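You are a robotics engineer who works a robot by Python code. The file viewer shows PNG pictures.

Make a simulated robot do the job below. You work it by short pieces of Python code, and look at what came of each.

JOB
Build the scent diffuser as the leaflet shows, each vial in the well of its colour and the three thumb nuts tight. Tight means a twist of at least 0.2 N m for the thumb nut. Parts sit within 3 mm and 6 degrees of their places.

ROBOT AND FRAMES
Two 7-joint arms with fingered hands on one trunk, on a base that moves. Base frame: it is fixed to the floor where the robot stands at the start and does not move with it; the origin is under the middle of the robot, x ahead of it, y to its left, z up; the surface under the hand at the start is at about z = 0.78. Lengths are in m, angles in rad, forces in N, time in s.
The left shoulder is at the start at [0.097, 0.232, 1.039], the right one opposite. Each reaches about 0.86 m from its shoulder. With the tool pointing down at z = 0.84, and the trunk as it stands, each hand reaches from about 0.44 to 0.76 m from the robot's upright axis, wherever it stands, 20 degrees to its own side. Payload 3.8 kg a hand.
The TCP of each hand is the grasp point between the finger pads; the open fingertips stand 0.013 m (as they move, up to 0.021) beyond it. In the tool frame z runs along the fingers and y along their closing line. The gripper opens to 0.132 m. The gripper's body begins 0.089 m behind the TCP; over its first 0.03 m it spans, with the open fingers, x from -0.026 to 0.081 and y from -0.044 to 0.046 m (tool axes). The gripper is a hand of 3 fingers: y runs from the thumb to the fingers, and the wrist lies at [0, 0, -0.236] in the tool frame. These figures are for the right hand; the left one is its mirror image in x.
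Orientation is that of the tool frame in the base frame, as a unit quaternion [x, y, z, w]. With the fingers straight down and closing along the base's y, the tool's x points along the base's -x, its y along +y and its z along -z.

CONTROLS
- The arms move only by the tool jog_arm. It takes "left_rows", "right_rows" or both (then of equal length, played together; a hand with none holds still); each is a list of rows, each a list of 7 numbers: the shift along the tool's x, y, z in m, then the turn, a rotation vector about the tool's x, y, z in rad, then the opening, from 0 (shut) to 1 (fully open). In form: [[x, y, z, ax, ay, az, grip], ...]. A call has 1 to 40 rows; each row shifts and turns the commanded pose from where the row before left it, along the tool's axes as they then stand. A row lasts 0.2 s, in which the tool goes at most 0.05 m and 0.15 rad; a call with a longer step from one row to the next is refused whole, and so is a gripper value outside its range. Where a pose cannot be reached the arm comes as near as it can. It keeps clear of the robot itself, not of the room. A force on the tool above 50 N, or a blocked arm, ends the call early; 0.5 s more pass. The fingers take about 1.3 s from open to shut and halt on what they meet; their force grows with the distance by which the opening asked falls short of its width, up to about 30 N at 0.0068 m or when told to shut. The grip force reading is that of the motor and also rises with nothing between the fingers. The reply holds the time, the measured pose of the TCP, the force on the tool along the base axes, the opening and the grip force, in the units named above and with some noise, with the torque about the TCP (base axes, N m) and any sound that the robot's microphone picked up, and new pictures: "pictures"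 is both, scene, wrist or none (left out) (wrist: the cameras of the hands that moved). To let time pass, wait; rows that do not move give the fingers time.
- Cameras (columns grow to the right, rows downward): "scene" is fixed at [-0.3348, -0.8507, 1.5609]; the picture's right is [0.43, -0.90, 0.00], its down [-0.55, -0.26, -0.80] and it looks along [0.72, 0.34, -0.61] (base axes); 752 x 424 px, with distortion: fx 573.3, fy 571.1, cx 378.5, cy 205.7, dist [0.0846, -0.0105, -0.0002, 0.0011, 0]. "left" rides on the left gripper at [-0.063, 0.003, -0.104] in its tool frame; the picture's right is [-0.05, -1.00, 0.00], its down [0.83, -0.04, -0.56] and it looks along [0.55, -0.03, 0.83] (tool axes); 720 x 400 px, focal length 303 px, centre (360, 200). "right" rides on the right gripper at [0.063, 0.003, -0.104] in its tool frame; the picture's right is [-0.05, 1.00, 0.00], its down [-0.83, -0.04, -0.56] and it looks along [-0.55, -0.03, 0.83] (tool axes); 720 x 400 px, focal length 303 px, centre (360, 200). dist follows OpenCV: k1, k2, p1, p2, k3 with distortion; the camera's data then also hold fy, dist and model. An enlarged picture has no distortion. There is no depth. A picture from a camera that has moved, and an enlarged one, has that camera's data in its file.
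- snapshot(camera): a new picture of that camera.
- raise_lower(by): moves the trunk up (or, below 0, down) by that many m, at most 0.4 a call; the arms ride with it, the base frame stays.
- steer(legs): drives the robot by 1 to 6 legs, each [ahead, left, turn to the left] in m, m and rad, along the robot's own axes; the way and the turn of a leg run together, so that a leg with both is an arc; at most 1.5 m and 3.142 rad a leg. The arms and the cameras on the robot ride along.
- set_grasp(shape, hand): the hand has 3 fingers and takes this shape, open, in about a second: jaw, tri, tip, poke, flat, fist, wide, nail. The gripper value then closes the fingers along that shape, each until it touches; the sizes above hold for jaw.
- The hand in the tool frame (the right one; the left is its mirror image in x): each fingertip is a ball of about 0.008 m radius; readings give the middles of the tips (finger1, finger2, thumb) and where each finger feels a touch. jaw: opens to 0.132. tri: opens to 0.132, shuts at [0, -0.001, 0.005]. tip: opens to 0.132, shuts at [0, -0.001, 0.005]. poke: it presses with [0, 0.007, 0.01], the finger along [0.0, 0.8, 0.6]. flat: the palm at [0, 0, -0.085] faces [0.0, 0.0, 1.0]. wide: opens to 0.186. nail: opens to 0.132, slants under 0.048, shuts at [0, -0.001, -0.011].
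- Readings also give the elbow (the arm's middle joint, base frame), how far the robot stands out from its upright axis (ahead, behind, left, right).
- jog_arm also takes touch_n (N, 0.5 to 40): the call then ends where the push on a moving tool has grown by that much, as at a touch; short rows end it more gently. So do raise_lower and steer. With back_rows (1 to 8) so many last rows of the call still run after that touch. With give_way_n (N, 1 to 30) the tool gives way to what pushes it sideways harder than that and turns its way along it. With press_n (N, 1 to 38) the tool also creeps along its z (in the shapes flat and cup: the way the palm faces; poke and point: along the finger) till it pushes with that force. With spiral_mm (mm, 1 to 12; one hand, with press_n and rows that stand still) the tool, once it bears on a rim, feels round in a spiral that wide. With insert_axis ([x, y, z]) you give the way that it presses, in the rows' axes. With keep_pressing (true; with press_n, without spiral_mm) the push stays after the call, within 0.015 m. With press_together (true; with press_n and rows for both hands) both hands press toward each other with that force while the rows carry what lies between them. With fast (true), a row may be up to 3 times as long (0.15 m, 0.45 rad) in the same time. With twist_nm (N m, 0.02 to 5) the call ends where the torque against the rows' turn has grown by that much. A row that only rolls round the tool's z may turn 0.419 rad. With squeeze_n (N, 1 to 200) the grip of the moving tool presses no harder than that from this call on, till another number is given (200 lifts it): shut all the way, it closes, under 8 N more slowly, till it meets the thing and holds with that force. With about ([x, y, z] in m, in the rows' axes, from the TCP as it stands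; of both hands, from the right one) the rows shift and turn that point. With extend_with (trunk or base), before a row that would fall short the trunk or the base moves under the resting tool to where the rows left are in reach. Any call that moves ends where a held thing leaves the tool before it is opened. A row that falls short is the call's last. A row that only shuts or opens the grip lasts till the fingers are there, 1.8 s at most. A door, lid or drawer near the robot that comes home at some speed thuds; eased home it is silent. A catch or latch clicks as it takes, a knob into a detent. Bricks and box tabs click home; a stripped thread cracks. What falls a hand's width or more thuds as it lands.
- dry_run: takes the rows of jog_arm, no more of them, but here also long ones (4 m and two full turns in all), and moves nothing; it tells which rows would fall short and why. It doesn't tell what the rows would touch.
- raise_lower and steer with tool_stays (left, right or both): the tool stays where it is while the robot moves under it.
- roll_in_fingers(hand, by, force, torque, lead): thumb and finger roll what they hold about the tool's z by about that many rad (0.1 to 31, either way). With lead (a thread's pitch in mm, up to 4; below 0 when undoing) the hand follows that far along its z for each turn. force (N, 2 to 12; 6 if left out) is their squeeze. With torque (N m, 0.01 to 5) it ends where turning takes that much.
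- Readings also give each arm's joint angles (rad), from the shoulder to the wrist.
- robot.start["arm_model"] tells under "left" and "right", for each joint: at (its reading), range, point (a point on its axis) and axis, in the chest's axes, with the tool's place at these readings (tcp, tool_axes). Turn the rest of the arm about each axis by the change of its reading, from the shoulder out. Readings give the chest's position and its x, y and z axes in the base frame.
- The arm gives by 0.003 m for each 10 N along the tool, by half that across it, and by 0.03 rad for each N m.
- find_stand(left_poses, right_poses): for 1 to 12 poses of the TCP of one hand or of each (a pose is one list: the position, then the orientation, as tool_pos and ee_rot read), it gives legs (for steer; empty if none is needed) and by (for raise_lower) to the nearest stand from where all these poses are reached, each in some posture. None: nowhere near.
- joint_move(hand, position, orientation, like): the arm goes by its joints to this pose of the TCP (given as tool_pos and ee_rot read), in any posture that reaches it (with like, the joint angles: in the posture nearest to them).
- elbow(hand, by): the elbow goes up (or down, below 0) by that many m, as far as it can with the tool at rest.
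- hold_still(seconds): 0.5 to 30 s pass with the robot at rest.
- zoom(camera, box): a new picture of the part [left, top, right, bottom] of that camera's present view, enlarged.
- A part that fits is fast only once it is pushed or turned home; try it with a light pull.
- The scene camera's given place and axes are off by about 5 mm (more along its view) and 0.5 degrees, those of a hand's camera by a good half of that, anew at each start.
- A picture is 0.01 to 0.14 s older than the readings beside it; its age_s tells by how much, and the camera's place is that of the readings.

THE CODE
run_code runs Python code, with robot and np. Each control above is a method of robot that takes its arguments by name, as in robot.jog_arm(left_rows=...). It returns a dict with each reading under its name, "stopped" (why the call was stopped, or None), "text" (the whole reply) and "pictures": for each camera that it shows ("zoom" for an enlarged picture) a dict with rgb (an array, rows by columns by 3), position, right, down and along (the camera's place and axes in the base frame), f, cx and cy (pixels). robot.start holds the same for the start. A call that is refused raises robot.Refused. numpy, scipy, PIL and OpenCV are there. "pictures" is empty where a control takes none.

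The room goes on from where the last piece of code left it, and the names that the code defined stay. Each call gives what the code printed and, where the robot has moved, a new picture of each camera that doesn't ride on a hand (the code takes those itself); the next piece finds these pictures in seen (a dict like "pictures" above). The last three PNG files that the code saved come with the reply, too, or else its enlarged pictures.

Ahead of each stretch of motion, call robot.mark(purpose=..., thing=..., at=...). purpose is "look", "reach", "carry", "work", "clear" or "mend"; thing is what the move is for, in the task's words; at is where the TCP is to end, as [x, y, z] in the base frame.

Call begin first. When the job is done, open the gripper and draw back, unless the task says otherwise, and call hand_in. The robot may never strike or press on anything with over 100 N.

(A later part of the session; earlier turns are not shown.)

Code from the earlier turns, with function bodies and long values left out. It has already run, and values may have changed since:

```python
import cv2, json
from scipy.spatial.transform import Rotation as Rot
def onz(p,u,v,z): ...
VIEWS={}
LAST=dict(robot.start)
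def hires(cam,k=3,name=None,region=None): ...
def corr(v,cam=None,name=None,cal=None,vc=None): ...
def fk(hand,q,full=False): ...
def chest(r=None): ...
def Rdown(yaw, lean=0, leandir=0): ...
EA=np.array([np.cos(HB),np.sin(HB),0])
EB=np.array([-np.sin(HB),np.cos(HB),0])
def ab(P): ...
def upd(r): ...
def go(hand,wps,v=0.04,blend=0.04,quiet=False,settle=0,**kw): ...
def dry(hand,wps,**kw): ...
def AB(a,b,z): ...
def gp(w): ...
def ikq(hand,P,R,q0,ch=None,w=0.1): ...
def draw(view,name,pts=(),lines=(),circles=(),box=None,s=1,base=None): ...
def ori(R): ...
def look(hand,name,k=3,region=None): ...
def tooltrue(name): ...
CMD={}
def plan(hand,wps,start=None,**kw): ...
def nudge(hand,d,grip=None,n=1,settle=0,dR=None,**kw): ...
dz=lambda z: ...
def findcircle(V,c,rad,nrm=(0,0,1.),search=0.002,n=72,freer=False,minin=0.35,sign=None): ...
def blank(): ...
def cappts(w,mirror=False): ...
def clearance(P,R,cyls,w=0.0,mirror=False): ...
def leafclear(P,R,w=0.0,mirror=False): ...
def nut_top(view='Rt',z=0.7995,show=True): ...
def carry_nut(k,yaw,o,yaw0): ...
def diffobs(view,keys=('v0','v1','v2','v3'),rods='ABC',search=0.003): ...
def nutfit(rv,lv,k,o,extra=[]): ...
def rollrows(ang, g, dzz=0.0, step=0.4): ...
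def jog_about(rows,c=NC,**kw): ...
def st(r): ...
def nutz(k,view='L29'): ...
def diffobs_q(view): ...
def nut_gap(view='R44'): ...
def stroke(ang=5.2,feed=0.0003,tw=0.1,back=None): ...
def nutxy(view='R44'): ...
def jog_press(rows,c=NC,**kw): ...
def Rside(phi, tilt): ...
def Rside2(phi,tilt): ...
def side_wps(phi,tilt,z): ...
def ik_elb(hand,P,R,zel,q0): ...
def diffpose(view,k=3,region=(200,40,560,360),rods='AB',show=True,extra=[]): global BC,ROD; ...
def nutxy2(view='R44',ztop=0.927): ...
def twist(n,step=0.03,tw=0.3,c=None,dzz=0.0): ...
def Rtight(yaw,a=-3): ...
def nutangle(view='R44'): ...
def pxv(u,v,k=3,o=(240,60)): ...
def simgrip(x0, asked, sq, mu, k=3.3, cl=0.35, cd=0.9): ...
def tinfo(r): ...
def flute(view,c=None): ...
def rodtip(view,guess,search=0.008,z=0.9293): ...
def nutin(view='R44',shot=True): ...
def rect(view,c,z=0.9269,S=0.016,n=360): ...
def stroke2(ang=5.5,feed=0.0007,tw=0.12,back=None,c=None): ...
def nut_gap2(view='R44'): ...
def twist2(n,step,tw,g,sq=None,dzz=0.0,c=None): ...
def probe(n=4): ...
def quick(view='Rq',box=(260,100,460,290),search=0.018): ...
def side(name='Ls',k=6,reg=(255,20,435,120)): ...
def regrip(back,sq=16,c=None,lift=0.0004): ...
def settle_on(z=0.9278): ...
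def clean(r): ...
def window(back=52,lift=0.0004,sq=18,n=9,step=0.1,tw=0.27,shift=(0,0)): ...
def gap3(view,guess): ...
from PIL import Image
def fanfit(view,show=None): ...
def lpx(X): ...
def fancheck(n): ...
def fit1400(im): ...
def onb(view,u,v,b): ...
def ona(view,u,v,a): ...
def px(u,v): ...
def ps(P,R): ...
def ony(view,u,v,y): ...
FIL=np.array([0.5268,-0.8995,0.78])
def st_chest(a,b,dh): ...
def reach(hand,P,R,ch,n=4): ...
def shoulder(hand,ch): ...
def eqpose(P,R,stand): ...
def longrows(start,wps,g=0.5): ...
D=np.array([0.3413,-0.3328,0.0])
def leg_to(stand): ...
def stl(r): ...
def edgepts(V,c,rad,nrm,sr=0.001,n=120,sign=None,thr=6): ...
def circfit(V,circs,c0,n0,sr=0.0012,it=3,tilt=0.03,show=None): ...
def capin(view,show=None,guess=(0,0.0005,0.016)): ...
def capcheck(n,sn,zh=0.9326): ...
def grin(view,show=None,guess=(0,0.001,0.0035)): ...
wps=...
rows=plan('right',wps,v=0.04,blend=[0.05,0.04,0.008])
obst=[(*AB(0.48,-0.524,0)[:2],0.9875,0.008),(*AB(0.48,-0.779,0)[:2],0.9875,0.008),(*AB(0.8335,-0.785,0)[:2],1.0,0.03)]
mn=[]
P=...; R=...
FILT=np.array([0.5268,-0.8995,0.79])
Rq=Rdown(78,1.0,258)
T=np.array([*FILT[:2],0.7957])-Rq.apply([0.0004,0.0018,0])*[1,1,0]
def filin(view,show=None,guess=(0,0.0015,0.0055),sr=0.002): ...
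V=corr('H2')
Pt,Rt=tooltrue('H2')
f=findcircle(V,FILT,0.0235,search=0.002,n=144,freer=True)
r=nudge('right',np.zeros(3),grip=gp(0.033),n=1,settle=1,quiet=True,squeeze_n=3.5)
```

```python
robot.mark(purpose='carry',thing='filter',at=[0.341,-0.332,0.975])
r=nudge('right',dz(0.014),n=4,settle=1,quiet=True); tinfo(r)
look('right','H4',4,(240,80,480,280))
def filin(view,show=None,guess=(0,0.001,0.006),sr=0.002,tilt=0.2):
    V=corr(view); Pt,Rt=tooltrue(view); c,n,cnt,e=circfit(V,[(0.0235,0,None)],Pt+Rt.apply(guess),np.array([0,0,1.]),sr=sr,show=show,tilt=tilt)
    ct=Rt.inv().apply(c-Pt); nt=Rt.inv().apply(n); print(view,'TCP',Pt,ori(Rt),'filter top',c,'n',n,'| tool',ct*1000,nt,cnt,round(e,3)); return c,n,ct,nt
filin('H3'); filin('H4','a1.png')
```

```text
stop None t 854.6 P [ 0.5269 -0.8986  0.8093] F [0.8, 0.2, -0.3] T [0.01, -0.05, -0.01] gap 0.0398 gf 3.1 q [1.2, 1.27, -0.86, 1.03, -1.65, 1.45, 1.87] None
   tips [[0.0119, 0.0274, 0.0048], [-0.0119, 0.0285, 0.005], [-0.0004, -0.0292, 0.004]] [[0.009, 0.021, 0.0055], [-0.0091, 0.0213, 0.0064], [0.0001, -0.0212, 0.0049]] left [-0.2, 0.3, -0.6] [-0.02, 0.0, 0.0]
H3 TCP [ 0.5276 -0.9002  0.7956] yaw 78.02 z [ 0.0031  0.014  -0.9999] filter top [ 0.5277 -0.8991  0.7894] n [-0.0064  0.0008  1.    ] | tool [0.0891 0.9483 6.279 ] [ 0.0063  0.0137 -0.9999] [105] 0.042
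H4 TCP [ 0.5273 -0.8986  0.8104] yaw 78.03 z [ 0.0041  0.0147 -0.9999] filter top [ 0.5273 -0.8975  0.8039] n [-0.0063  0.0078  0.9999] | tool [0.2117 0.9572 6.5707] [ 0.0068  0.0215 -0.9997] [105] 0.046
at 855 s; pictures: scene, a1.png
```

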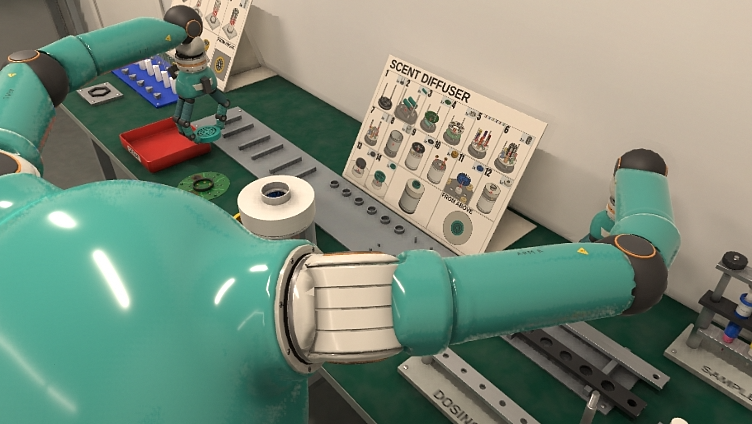

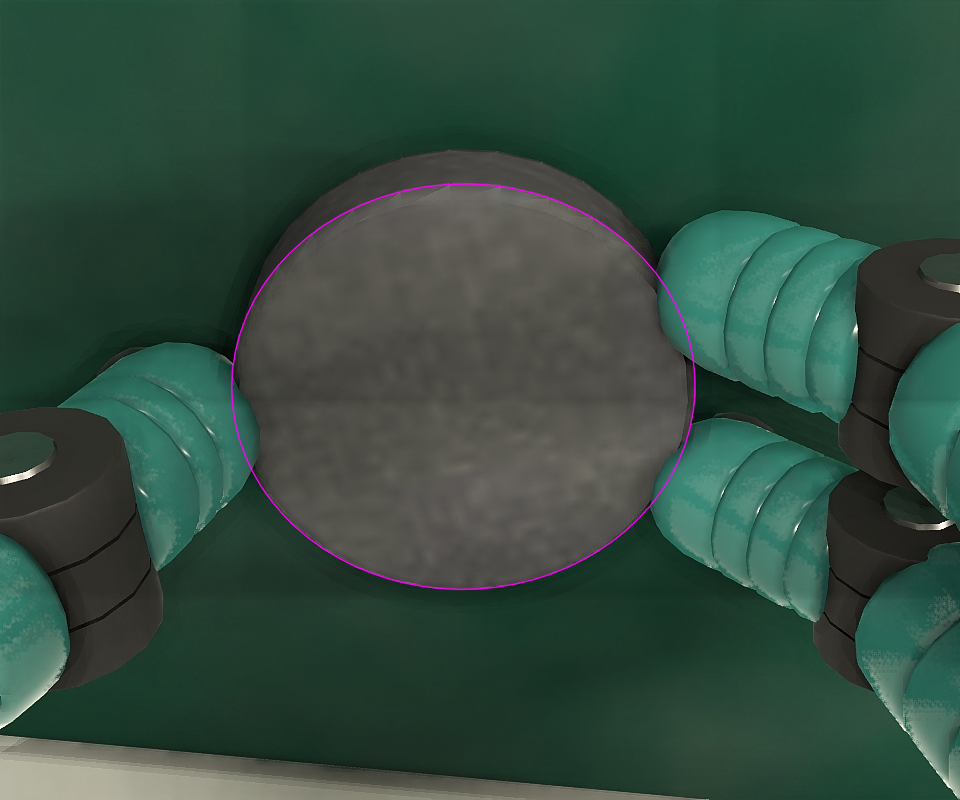

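```python
r=upd(robot.hold_still(seconds=1.5)); tinfo(r)
look('right','H5',4,(240,80,480,280)); fo=filin('H5')
Rq2=Rdown(150,1.2,330)
T=D+dz(0.978)
wps=[(FIL+dz(0.11)-0.025*EA,Rdown(85,1.1,265),None),(AB(0.68,-0.50,0.99),Rdown(110,1.2,290),None),(AB(0.50,-0.25,1.0),Rdown(143,1.2,323),None),(T+dz(0.012),Rq2,None)]
dry('right',wps,v=0.035,blend=[0.04,0.06,0.03])
rows=plan('right',wps,v=0.035,blend=[0.04,0.06,0.03]); P,R=CMD['right']; q=np.array(LAST['right_joint angles']); c0,C0=chest()
def segdist(p,a,b): t=np.clip((p-a)@(b-a)/((b-a)@(b-a)),0,1); return np.linalg.norm(p-a-t*(b-a))
for i,row in enumerate(rows):
    P=P+R.apply(row[:3]); R=R*Rot.from_rotvec(row[3:6]); X,Rr=cappts(0.012); W=P+R.apply(X)
    q,e=ikq('right',P,R,q); _,_,pts=fk('right',q,True); pts=[c0+C0@p for p in pts]
    da=min(segdist(AB(0.48,b,0.9875),pts[j],pts[k]) for b in(-0.524,-0.779) for j,k in((1,3),(3,5)))
    print(i,ab(P).round(3),round(P[2],3),'obst %.3f'%clearance(P,R,obst,0.012),'leaf %.3f'%leafclear(P,R,0.012),'maxb %.3f'%((W@EB+Rr).max()),'arm-post %.3f'%da,q.round(2))
blank()
```

```text
stop None t 856.1 P [ 0.5269 -0.8987  0.8092] F [-0.4, 0.2, 0.1] T [-0.01, 0.02, 0.04] gap 0.0398 gf 3.8 q [1.2, 1.27, -0.86, 1.02, -1.65, 1.45, 1.87] None
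   tips [[0.0119, 0.0274, 0.0048], [-0.0119, 0.0285, 0.005], [-0.0004, -0.0292, 0.004]] [[0.0092, 0.0212, 0.006], [-0.0091, 0.0212, 0.0056], [-0.0003, -0.0208, 0.0044]] left [1.0, 0.2, 0.5] [-0.01, 0.01, -0.01]
H5 TCP [ 0.5273 -0.8987  0.8103] yaw 78.03 z [ 0.0041  0.0146 -0.9999] filter top [ 0.5273 -0.8976  0.8037] n [-0.0075  0.0079  0.9999] | tool [0.1844 0.9521 6.6322] [ 0.008   0.0213 -0.9997] [107] 0.046
22 every row is in reach
right fingertips at the last pose, as now bent (base frame): [[0.311, -0.328, 0.986], [0.323, -0.308, 0.986], [0.366, -0.346, 0.985]]
0 [ 0.839 -0.617] 0.822 obst 0.073 leaf -0.099 maxb -0.550 arm-post 0.130 [ 1.2   1.3  -0.85  1.06 -1.63  1.47  1.87]
1 [ 0.83  -0.616] 0.849 obst 0.073 leaf -0.079 maxb -0.550 arm-post 0.135 [ 1.21  1.36 -0.83  1.15 -1.61  1.51  1.87]
2 [ 0.816 -0.611] 0.881 obst 0.078 leaf -0.053 maxb -0.545 arm-post 0.143 [ 1.22  1.42 -0.81  1.25 -1.58  1.56  1.88]
3 [ 0.796 -0.597] 0.905 obst 0.094 leaf -0.026 maxb -0.532 arm-post 0.150 [ 1.23  1.46 -0.79  1.37 -1.55  1.6   1.89]
4 [ 0.773 -0.578] 0.922 obst 0.118 leaf 0.001 maxb -0.514 arm-post 0.155 [ 1.24  1.49 -0.78  1.49 -1.52  1.62  1.92]
5 [ 0.75  -0.559] 0.939 obst 0.144 leaf 0.028 maxb -0.495 arm-post 0.160 [ 1.26  1.51 -0.76  1.59 -1.5   1.66  1.95]
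6 [ 0.727 -0.54 ] 0.956 obst 0.170 leaf 0.055 maxb -0.477 arm-post 0.164 [ 1.29  1.51 -0.75  1.68 -1.48  1.69  1.98]
7 [ 0.704 -0.519] 0.971 obst 0.167 leaf 0.081 maxb -0.459 arm-post 0.168 [ 1.33  1.5  -0.73  1.76 -1.45  1.73  2.01]
8 [ 0.681 -0.496] 0.983 obst 0.151 leaf 0.105 maxb -0.438 arm-post 0.171 [ 1.38  1.47 -0.73  1.83 -1.43  1.77  2.04]
9 [ 0.66  -0.471] 0.99 obst 0.140 leaf 0.126 maxb -0.414 arm-post 0.174 [ 1.42  1.42 -0.73  1.88 -1.42  1.8   2.08]
10 [ 0.639 -0.443] 0.992 obst 0.136 leaf 0.143 maxb -0.389 arm-post 0.179 [ 1.47  1.35 -0.74  1.92 -1.42  1.82  2.13]
11 [ 0.619 -0.415] 0.993 obst 0.140 leaf 0.160 maxb -0.363 arm-post 0.187 [ 1.52  1.27 -0.76  1.95 -1.43  1.84  2.17]
12 [ 0.599 -0.387] 0.995 obst 0.144 leaf 0.176 maxb -0.337 arm-post 0.190 [ 1.56  1.18 -0.79  1.96 -1.43  1.86  2.21]
13 [ 0.579 -0.359] 0.996 obst 0.151 leaf 0.193 maxb -0.312 arm-post 0.179 [ 1.61  1.09 -0.81  1.96 -1.44  1.87  2.23]
14 [ 0.559 -0.331] 0.997 obst 0.164 leaf 0.210 maxb -0.287 arm-post 0.169 [ 1.65  1.   -0.84  1.95 -1.45  1.88  2.25]
15 [ 0.539 -0.304] 0.998 obst 0.180 leaf 0.227 maxb -0.262 arm-post 0.161 [ 1.7   0.91 -0.87  1.93 -1.46  1.88  2.26]
16 [ 0.518 -0.276] 0.999 obst 0.200 leaf 0.244 maxb -0.237 arm-post 0.155 [ 1.74  0.82 -0.9   1.89 -1.47  1.88  2.26]
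17 [ 0.499 -0.247] 0.999 obst 0.221 leaf 0.260 maxb -0.212 arm-post 0.152 [ 1.78  0.72 -0.92  1.84 -1.48  1.88  2.25]
18 [ 0.479 -0.219] 0.996 obst 0.245 leaf 0.275 maxb -0.185 arm-post 0.151 [ 1.81  0.63 -0.95  1.78 -1.51  1.87  2.24]
19 [ 0.462 -0.194] 0.993 obst 0.267 leaf 0.288 maxb -0.162 arm-post 0.153 [ 1.84  0.54 -0.98  1.72 -1.53  1.86  2.22]
20 [ 0.451 -0.177] 0.991 obst 0.282 leaf 0.297 maxb -0.146 arm-post 0.156 [ 1.86  0.49 -0.99  1.67 -1.54  1.85  2.2 ]
21 [ 0.446 -0.169] 0.99 obst 0.289 leaf 0.301 maxb -0.139 arm-post 0.158 [ 1.87  0.46 -1.    1.65 -1.55  1.84  2.2 ]
at 856 s; pictures: scene, z0.png
```

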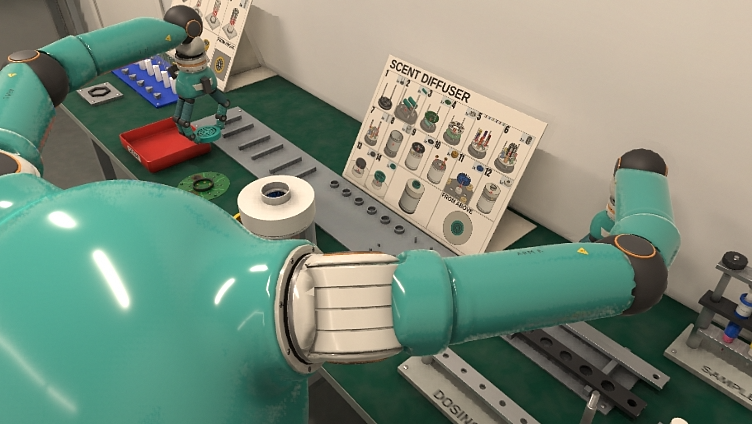

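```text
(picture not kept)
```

```python
FOF=np.array([0.0002,0.001,0.0163])   # filter's bottom centre in the tool frame
T=D+dz(0.9655)-Rq2.apply(FOF); print(T)
wps=[(FIL+dz(0.11)-0.025*EA,Rdown(85,1.1,265),None),(AB(0.68,-0.50,0.99),Rdown(110,1.2,290),None),(AB(0.475,-0.21,1.0),Rdown(146,1.2,326),None),(T,Rq2,None)]
r=go('right',wps,v=0.035,blend=[0.04,0.06,0.025],quiet=True,settle=1); tinfo(r)
def filcheck(n,zc=0.942):
    look('right',n,3,(130,0,590,330)); Pt,Rt=tooltrue(n); V=corr(n)
    c,nr,cnt,e=circfit(V,[(0.0682,0,-1),(0.0266,0,None)][:1],D+dz(zc),[0,0,1.],sr=0.004,tilt=0.001)
    print('cap',c,nr,cnt,e)
    fc,fn,ct,nt=filin(n); bot=fc-fn*0.0095; d=bot-c
    print('bottom above cap top %.1f'%(1000*d[2]),'filter-cap mm',(d[:2]*1000).round(2),'in tool',(Rt.inv().apply(d*[1,1,0])*1000).round(2))
    draw(n,'a1.png',circles=[(c,0.0682),(c+dz(0.016),0.0266),(c+dz(0.016),0.0242),(fc,0.0235,fn)]); return d
d=filcheck('H6')
```

```text
[ 0.3426 -0.3333  0.9818]
stop None t 861.0 P [ 0.3418 -0.3317  0.982 ] F [-0.8, 0.0, -0.1] T [0.01, 0.01, 0.02] gap 0.0397 gf 3.4 q [1.95, 0.51, -1.13, 1.65, -1.47, 1.72, 2.18] None
   tips [[0.0119, 0.0274, 0.0048], [-0.0119, 0.0285, 0.005], [-0.0004, -0.0292, 0.004]] [[0.0094, 0.0214, 0.0063], [-0.0101, 0.0207, 0.0061], [-0.0003, -0.0225, 0.0058]] left [1.0, -0.3, 0.3] [-0.01, 0.0, -0.01]
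cap [ 0.3412 -0.333   0.9416] [0.0011 0.0004 1.    ] [72] 0.01843116697938796
H6 TCP [ 0.3414 -0.3317  0.982 ] yaw 150.20 z [-0.0173  0.0102 -0.9998] filter top [ 0.3405 -0.3312  0.9756] n [ 0.0007 -0.0057  1.    ] | tool [0.0589 0.8598 6.4135] [ 0.0044  0.0165 -0.9999] [85] 0.044
bottom above cap top 24.5 filter-cap mm [-0.71  1.82] in tool [-1.23  1.52  0.03]
at 861 s; pictures: scene, a1.png
```

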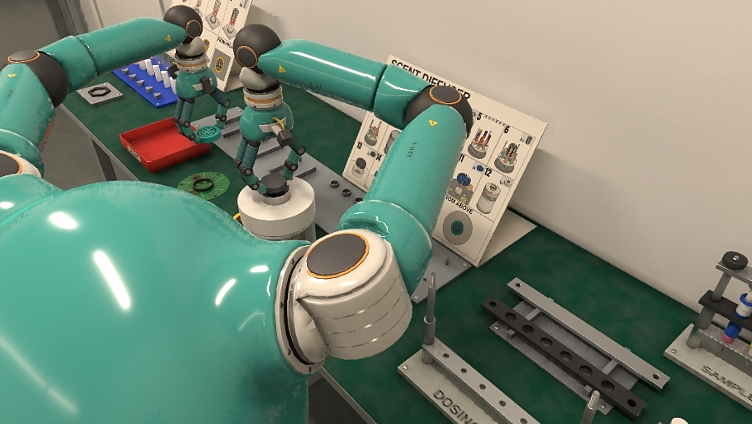

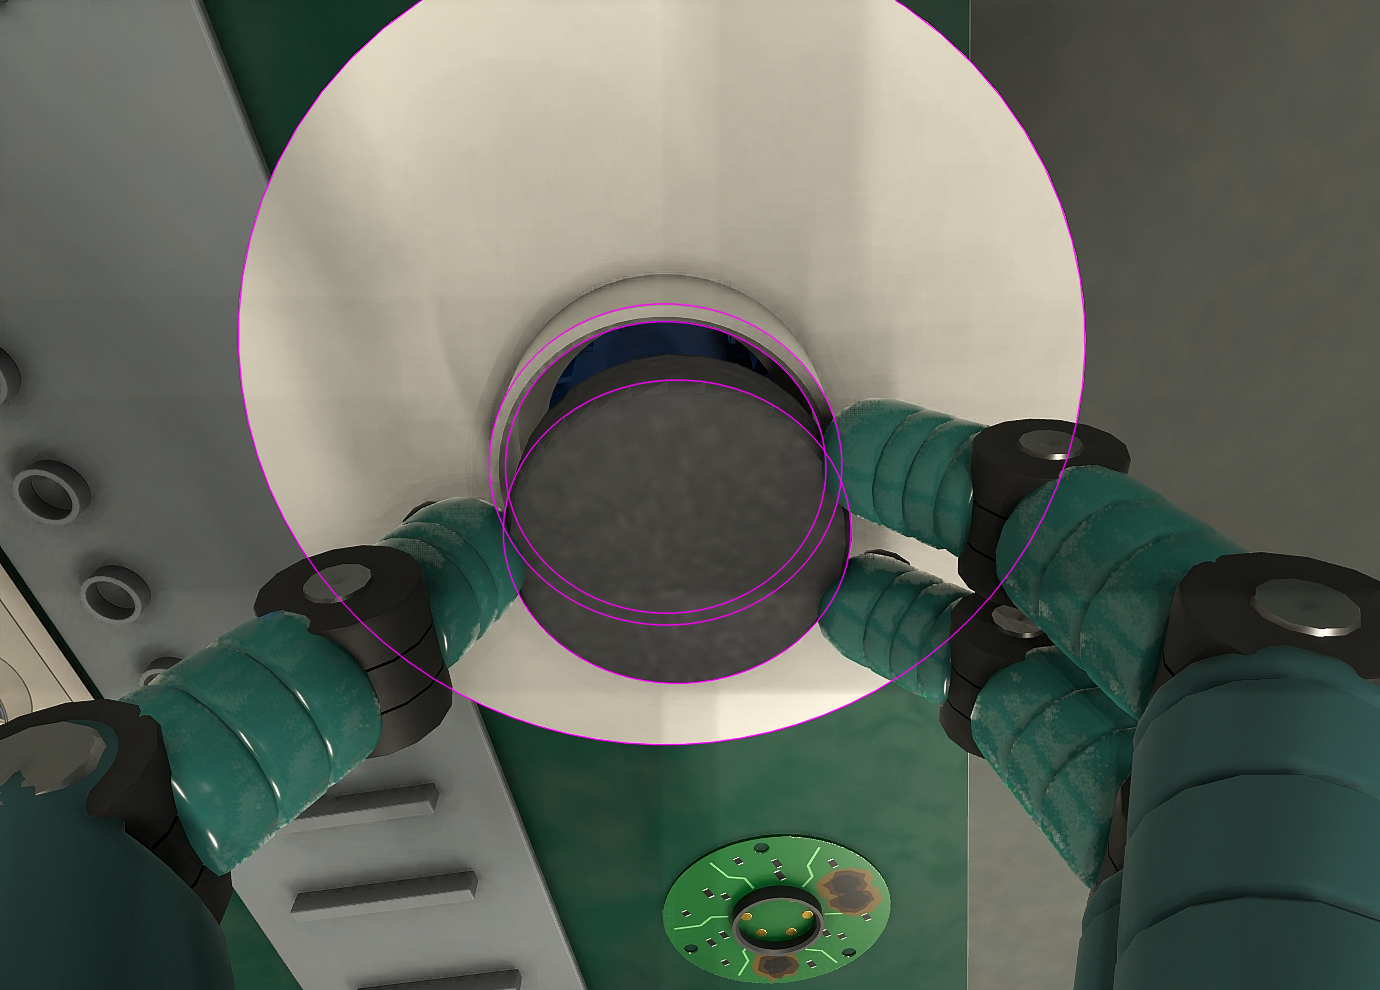

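```python
r=nudge('right',np.array([0.0001,-0.0008,-0.0066]),n=2,settle=1,quiet=True); tinfo(r)
d=filcheck('H7'); print(CMD['right'][0])
v,_=hires('scene',6,'S109',(235,160,325,235)); Image.fromarray(cv2.resize(v['rgb'],None,fx=2.2,fy=2.2,interpolation=cv2.INTER_CUBIC)).save('a2.png')
```

```text
stop None t 861.7 P [ 0.343  -0.3335  0.9745] F [-0.5, 0.3, -0.1] T [0.03, -0.02, -0.01] gap 0.0397 gf 3.2 q [1.94, 0.52, -1.14, 1.66, -1.48, 1.71, 2.18] None
   tips [[0.0119, 0.0274, 0.0048], [-0.0119, 0.0285, 0.005], [-0.0004, -0.0292, 0.004]] [[0.0088, 0.021, 0.0059], [-0.0103, 0.0211, 0.0058], [-0.0006, -0.0221, 0.0047]] left [-0.4, -1.1, -0.4] [0.03, 0.0, 0.02]
cap [ 0.3413 -0.3328  0.9408] [ 0.0007 -0.0011  1.    ] [72] 0.013730735107540804
H7 TCP [ 0.3424 -0.3332  0.9747] yaw 150.17 z [-0.0174  0.0132 -0.9998] filter top [ 0.3415 -0.3328  0.9684] n [ 0.0009 -0.0049  1.    ] | tool [0.0737 0.8774 6.3332] [ 0.001   0.0184 -0.9998] [94] 0.05
bottom above cap top 18.1 filter-cap mm [0.24 0.06] in tool [-0.17 -0.18 -0.  ]
[ 0.3427 -0.3341  0.9752]
at 862 s; pictures: scene, a1.png, a2.png
```

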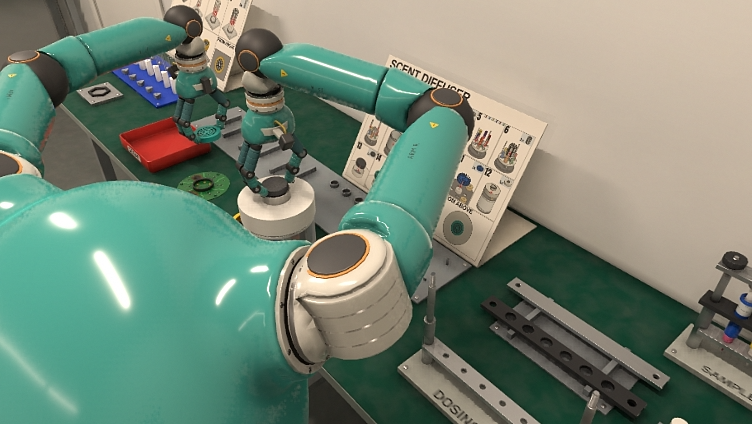

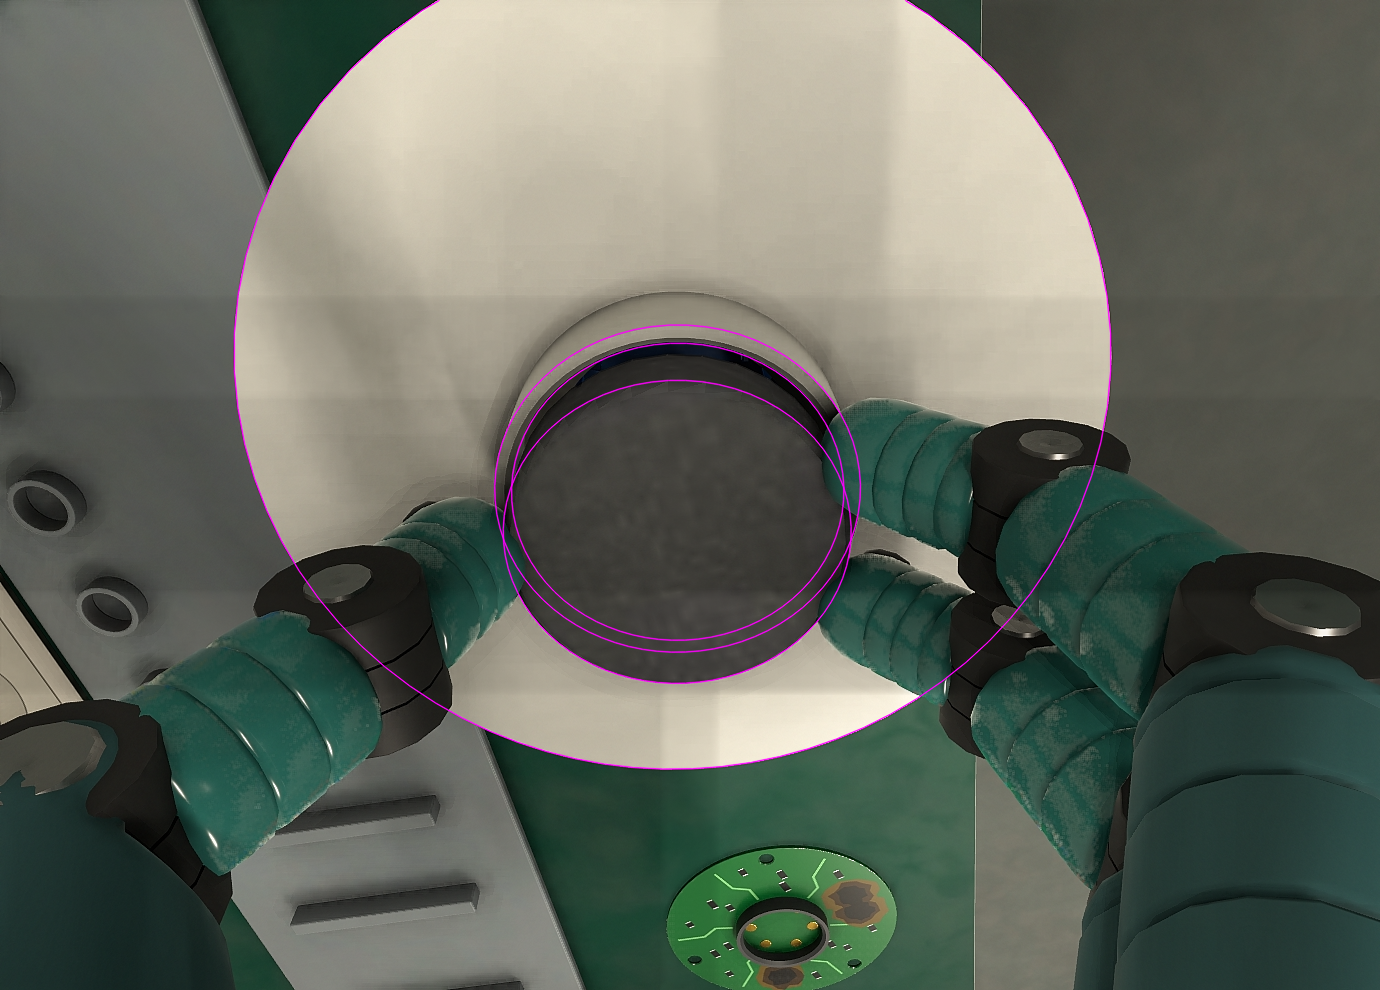

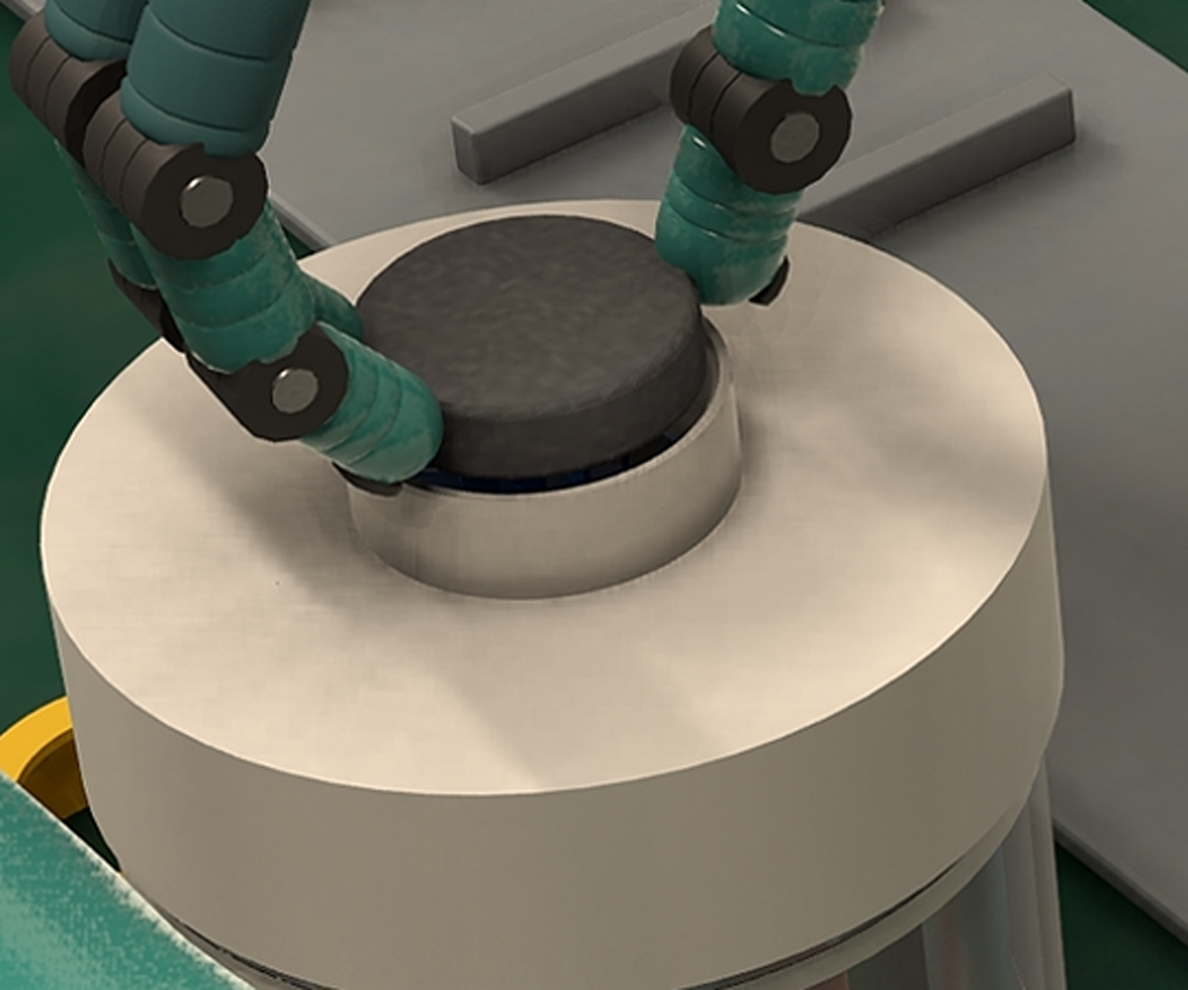

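```python
r=nudge('right',np.array([-0.0001,0.0003,-0.0055]),n=4,settle=1,quiet=True,touch_n=3.5); tinfo(r)
d=filcheck('H8'); print(CMD['right'][0])
v,_=hires('scene',6,'S109',(235,160,325,235)); Image.fromarray(cv2.resize(v['rgb'],None,fx=2.2,fy=2.2,interpolation=cv2.INTER_CUBIC)).save('a2.png')
```

```text
stop None t 862.9 P [ 0.3433 -0.3325  0.9698] F [-0.3, 0.9, 2.5] T [-0.03, 0.02, 0.04] gap 0.0397 gf 3.5 q [1.93, 0.51, -1.14, 1.66, -1.49, 1.7, 2.18] None
   tips [[0.0119, 0.0274, 0.0048], [-0.0119, 0.0285, 0.005], [-0.0004, -0.0292, 0.004]] [[0.0105, 0.0231, 0.0091], [-0.0098, 0.0212, 0.0063], [0.0001, -0.0217, 0.0058]] left [0.5, 0.1, 0.0] [0.03, 0.02, 0.04]
cap [ 0.3418 -0.3324  0.941 ] [0.0002 0.0002 1.    ] [71] 0.0031622370645634224
H8 TCP [ 0.3431 -0.3322  0.9702] yaw 150.17 z [-0.0178  0.0124 -0.9998] filter top [ 0.3422 -0.3318  0.9639] n [ 0.0047 -0.0009  1.    ] | tool [0.0923 0.8623 6.2704] [-0.0035  0.0171 -0.9998] [101] 0.045
bottom above cap top 13.4 filter-cap mm [0.44 0.58] in tool [-0.73 -0.09 -0.  ]
[ 0.3426 -0.3338  0.9697]
at 863 s; pictures: scene, a1.png, a2.png
```

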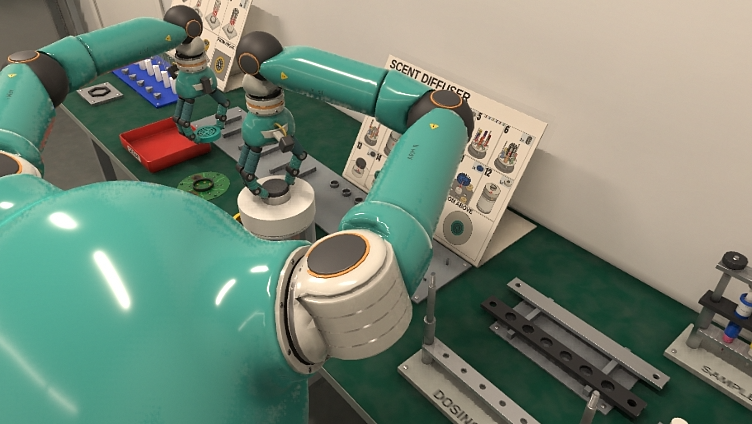

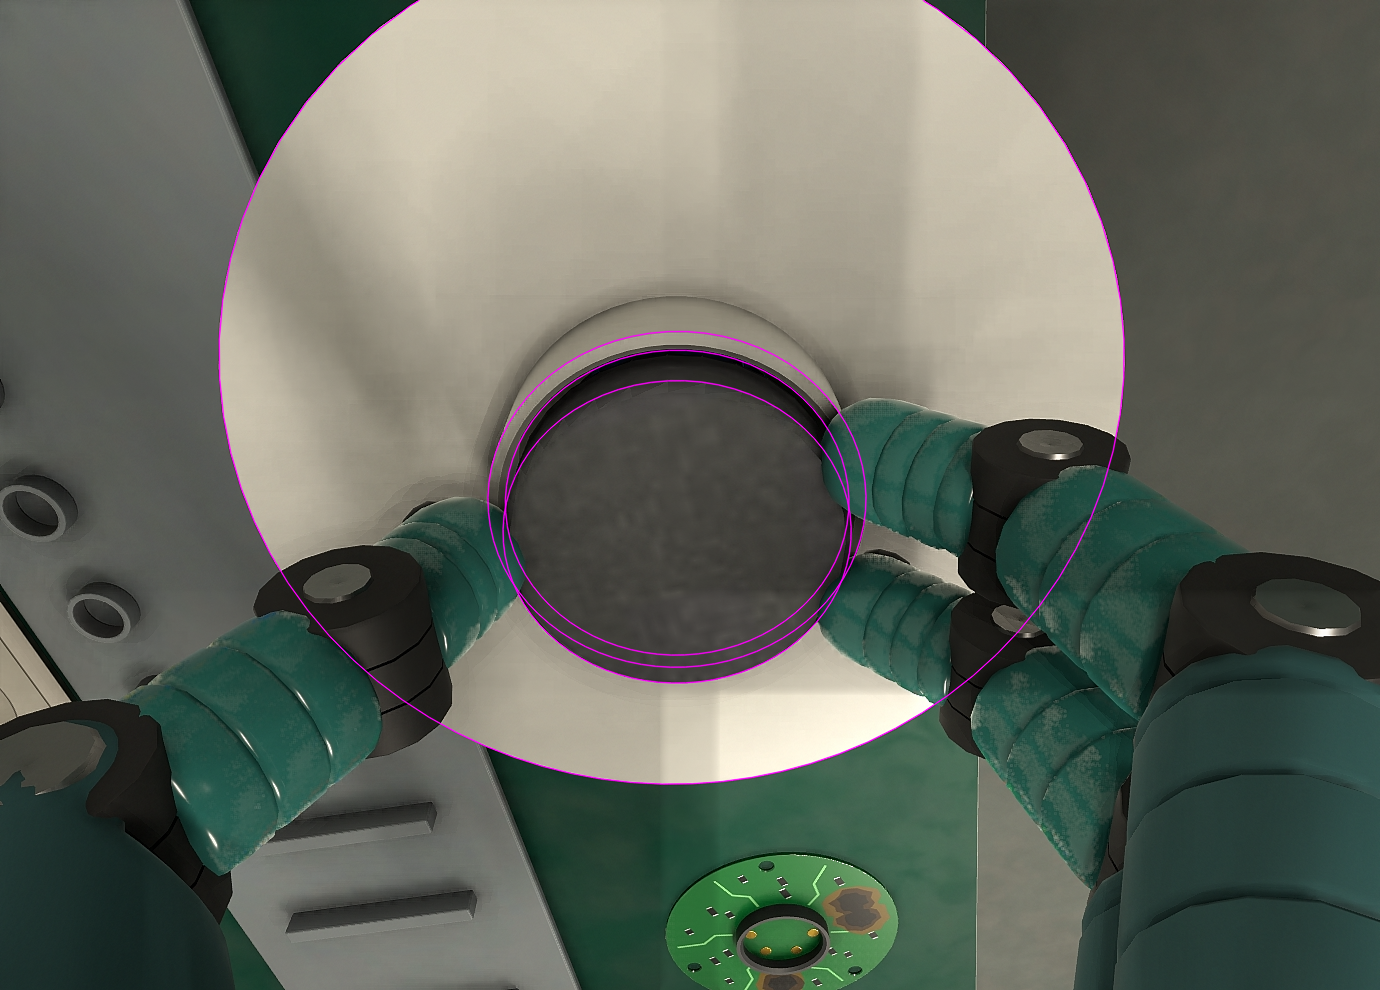

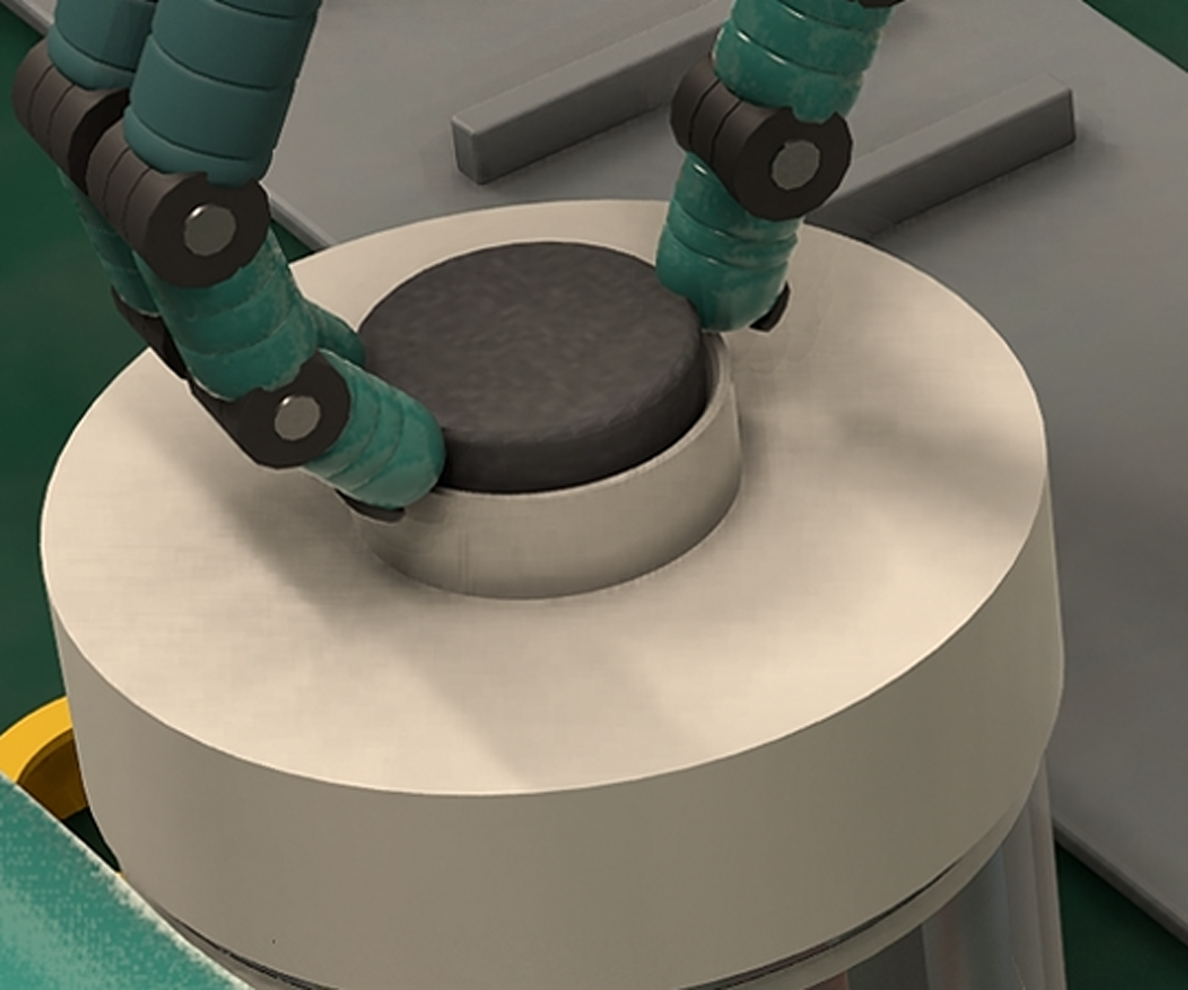

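```python
robot.mark(purpose='clear',thing='filter',at=[0.342,-0.333,0.98])
r=nudge('right',dz(0.0004),grip=gp(0.049),n=1,settle=1,quiet=True); tinfo(r)
look('right','H9',3,(130,0,590,330)); Image.fromarray(VIEWS['H9']['rgb']).save('a1.png')
v,_=hires('scene',6,'S109',(235,160,325,235)); Image.fromarray(cv2.resize(v['rgb'],None,fx=2.2,fy=2.2,interpolation=cv2.INTER_CUBIC)).save('a2.png')
```

```text
stop None t 864.1 P [ 0.343  -0.3326  0.9699] F [-0.6, 0.0, 0.5] T [0.04, 0.0, -0.02] gap 0.0481 gf 0.0 q [1.93, 0.51, -1.14, 1.66, -1.49, 1.7, 2.18] None
   tips [[0.0123, 0.0324, 0.0056], [-0.0111, 0.0318, 0.0044], [0.0003, -0.0333, 0.0042]] None left [-0.5, -0.3, 0.0] [0.01, -0.01, -0.03]
at 864 s; pictures: scene, a1.png, a2.png
```

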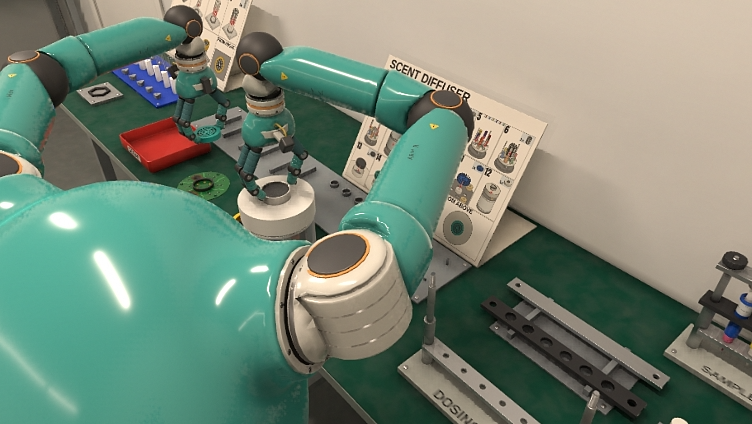

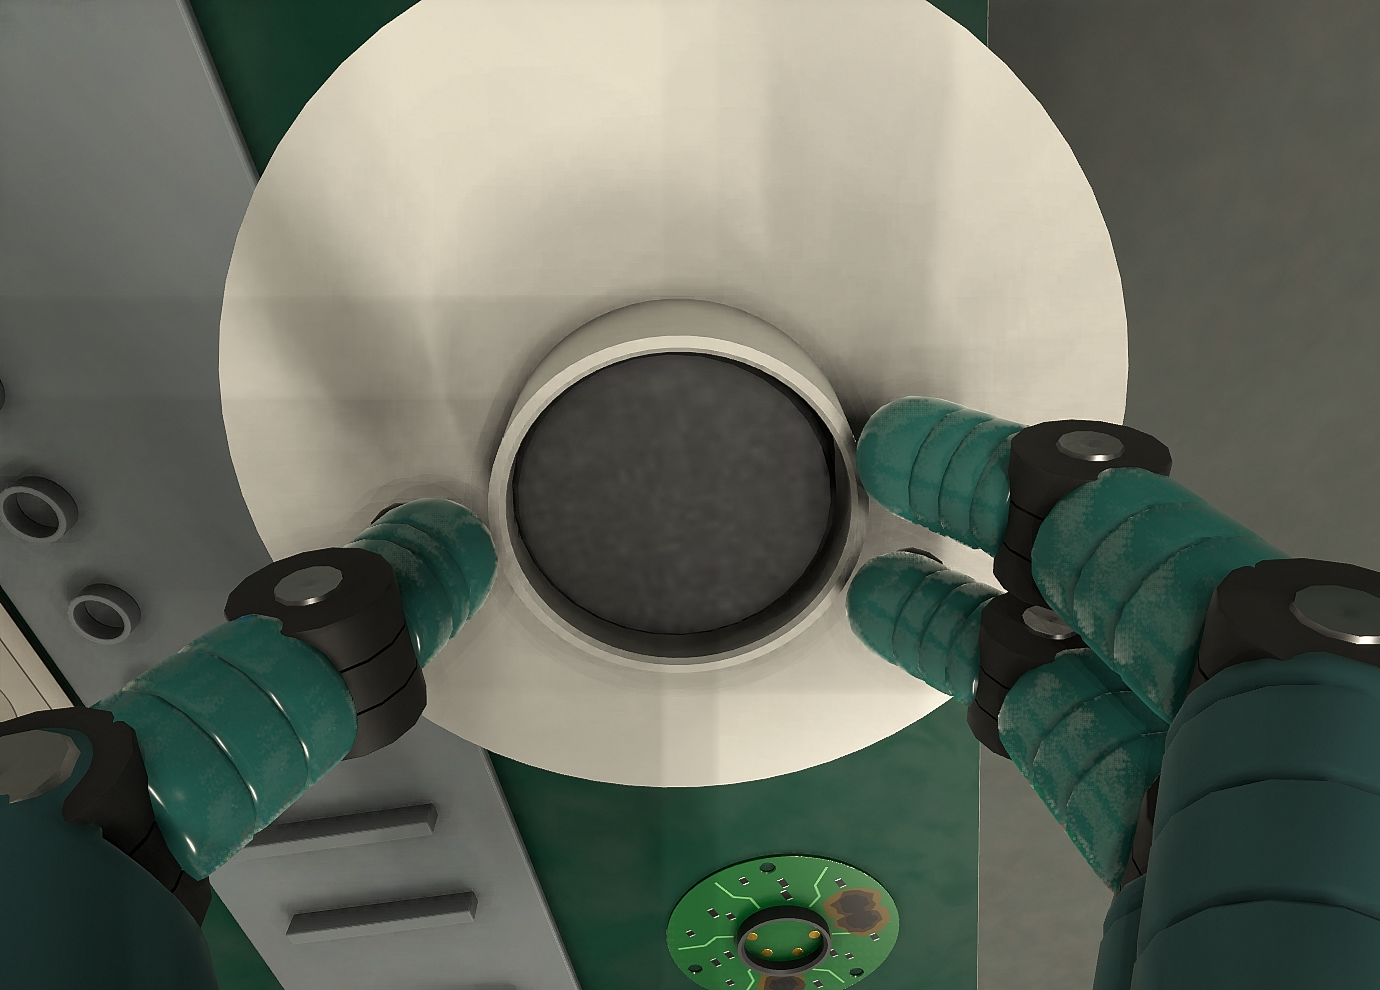

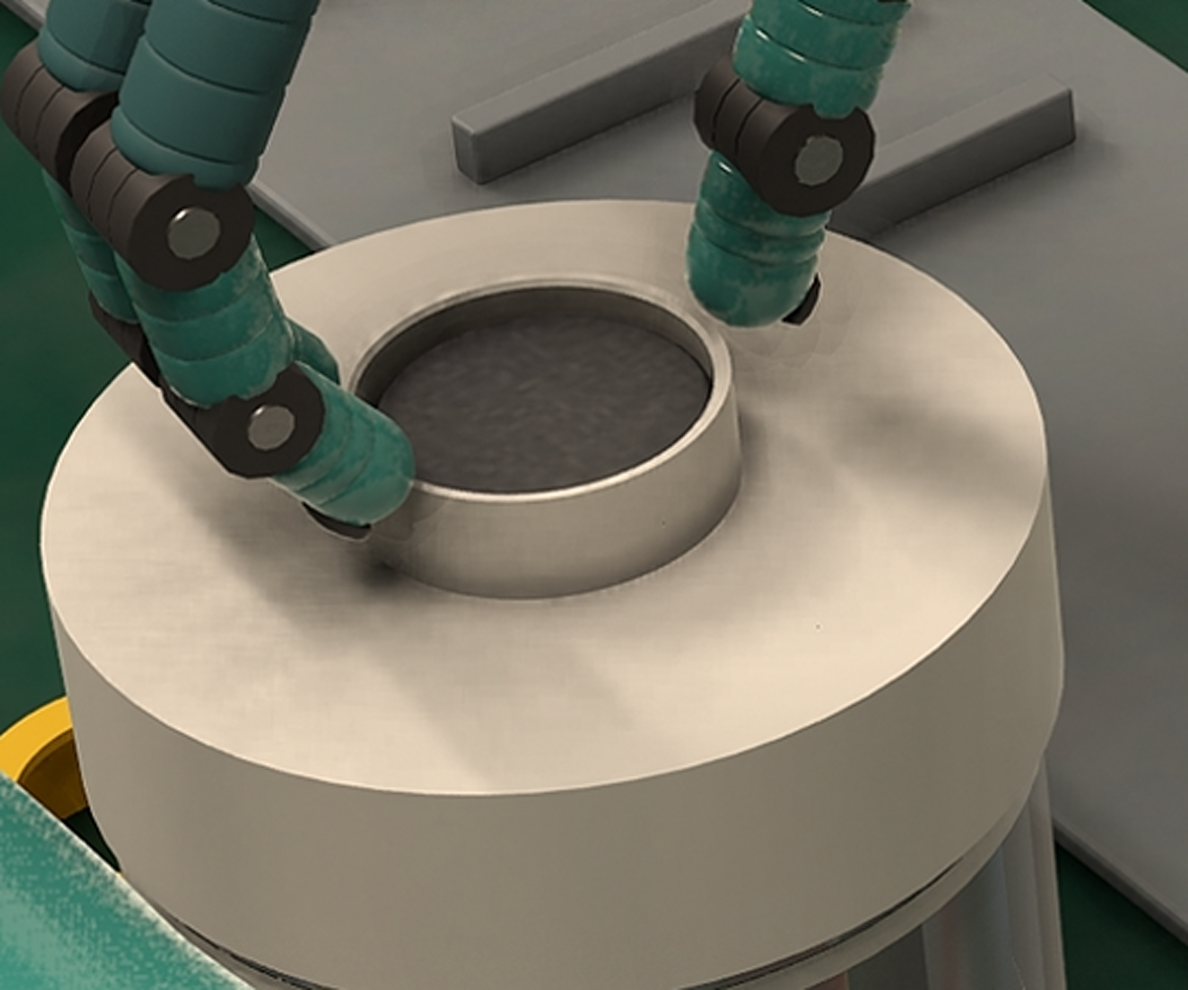

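```python
def fildepth(n):
    V=corr(n); c,nr,cnt,e=circfit(V,[(0.0682,0,-1)],D+dz(0.9412),[0,0,1.],sr=0.003,tilt=0.001); print('cap',c,cnt)
    return c
c=fildepth('H9'); V=corr('H9')
# far edge of the filter's top face
for z in (0.949,0.950,0.951,0.952,0.953): print(z,[round(1000*np.linalg.norm((onz(V,u,v,z)-c)[:2]),2) for u,v in [(680,634),(560,588),(800,575),(833,490),(514,490)]])
robot.mark(purpose='work',thing='filter',at=[0.342,-0.333,0.966])
Rp=Rdown(150)
Tp=np.array([c[0],c[1],0.977])-Rp.apply([0,0.0025,0]); print(Tp,CMD['right'][0])
r=go('right',[(CMD['right'][0]+dz(0.007),Rq2,gp(0.046)),(Tp,Rp,gp(0.003))],v=0.01,blend=0.002,quiet=True,settle=1,squeeze_n=10); tinfo(r)
look('right','H10',3,(130,0,590,330)); Pt,Rt=tooltrue('H10'); c=fildepth('H10'); print(Pt,Rt.inv().apply(c-Pt)*1000); Image.fromarray(VIEWS['H10']['rgb']).save('a1.png')
v,_=hires('scene',6,'S109',(235,160,325,235)); Image.fromarray(cv2.resize(v['rgb'],None,fx=2.2,fy=2.2,interpolation=cv2.INTER_CUBIC)).save('a2.png')
```

```text
cap [ 0.3415 -0.3322  0.9417] [72]
0.949 [np.float64(25.83), np.float64(25.14), np.float64(24.08), np.float64(23.06), np.float64(24.36)]
0.95 [np.float64(25.11), np.float64(24.6), np.float64(23.57), np.float64(22.88), np.float64(24.19)]
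0.951 [np.float64(24.39), np.float64(24.08), np.float64(23.06), np.float64(22.7), np.float64(24.03)]
0.952 [np.float64(23.67), np.float64(23.56), np.float64(22.57), np.float64(22.54), np.float64(23.88)]
0.953 [np.float64(22.95), np.float64(23.04), np.float64(22.08), np.float64(22.39), np.float64(23.74)]
[ 0.3437 -0.3334  0.977 ] [ 0.3426 -0.3338  0.9701]
stop None t 865.4 P [ 0.3452 -0.3314  0.9769] F [0.7, 0.1, -0.7] T [-0.01, -0.01, 0.02] gap 0.0239 gf 0.1 q [1.95, 0.51, -1.14, 1.66, -1.48, 1.72, 2.18] None
   tips [[0.0121, 0.0202, 0.0053], [-0.012, 0.0177, 0.0043], [-0.0003, -0.0207, 0.0039]] None left [0.6, -0.5, -0.1] [0.02, -0.01, 0.01]
cap [ 0.3423 -0.3322  0.9413] [69]
[ 0.345  -0.3317  0.9771] [ 1.7102  2.0608 35.7594]
at 866 s; pictures: scene, a1.png, a2.png
```

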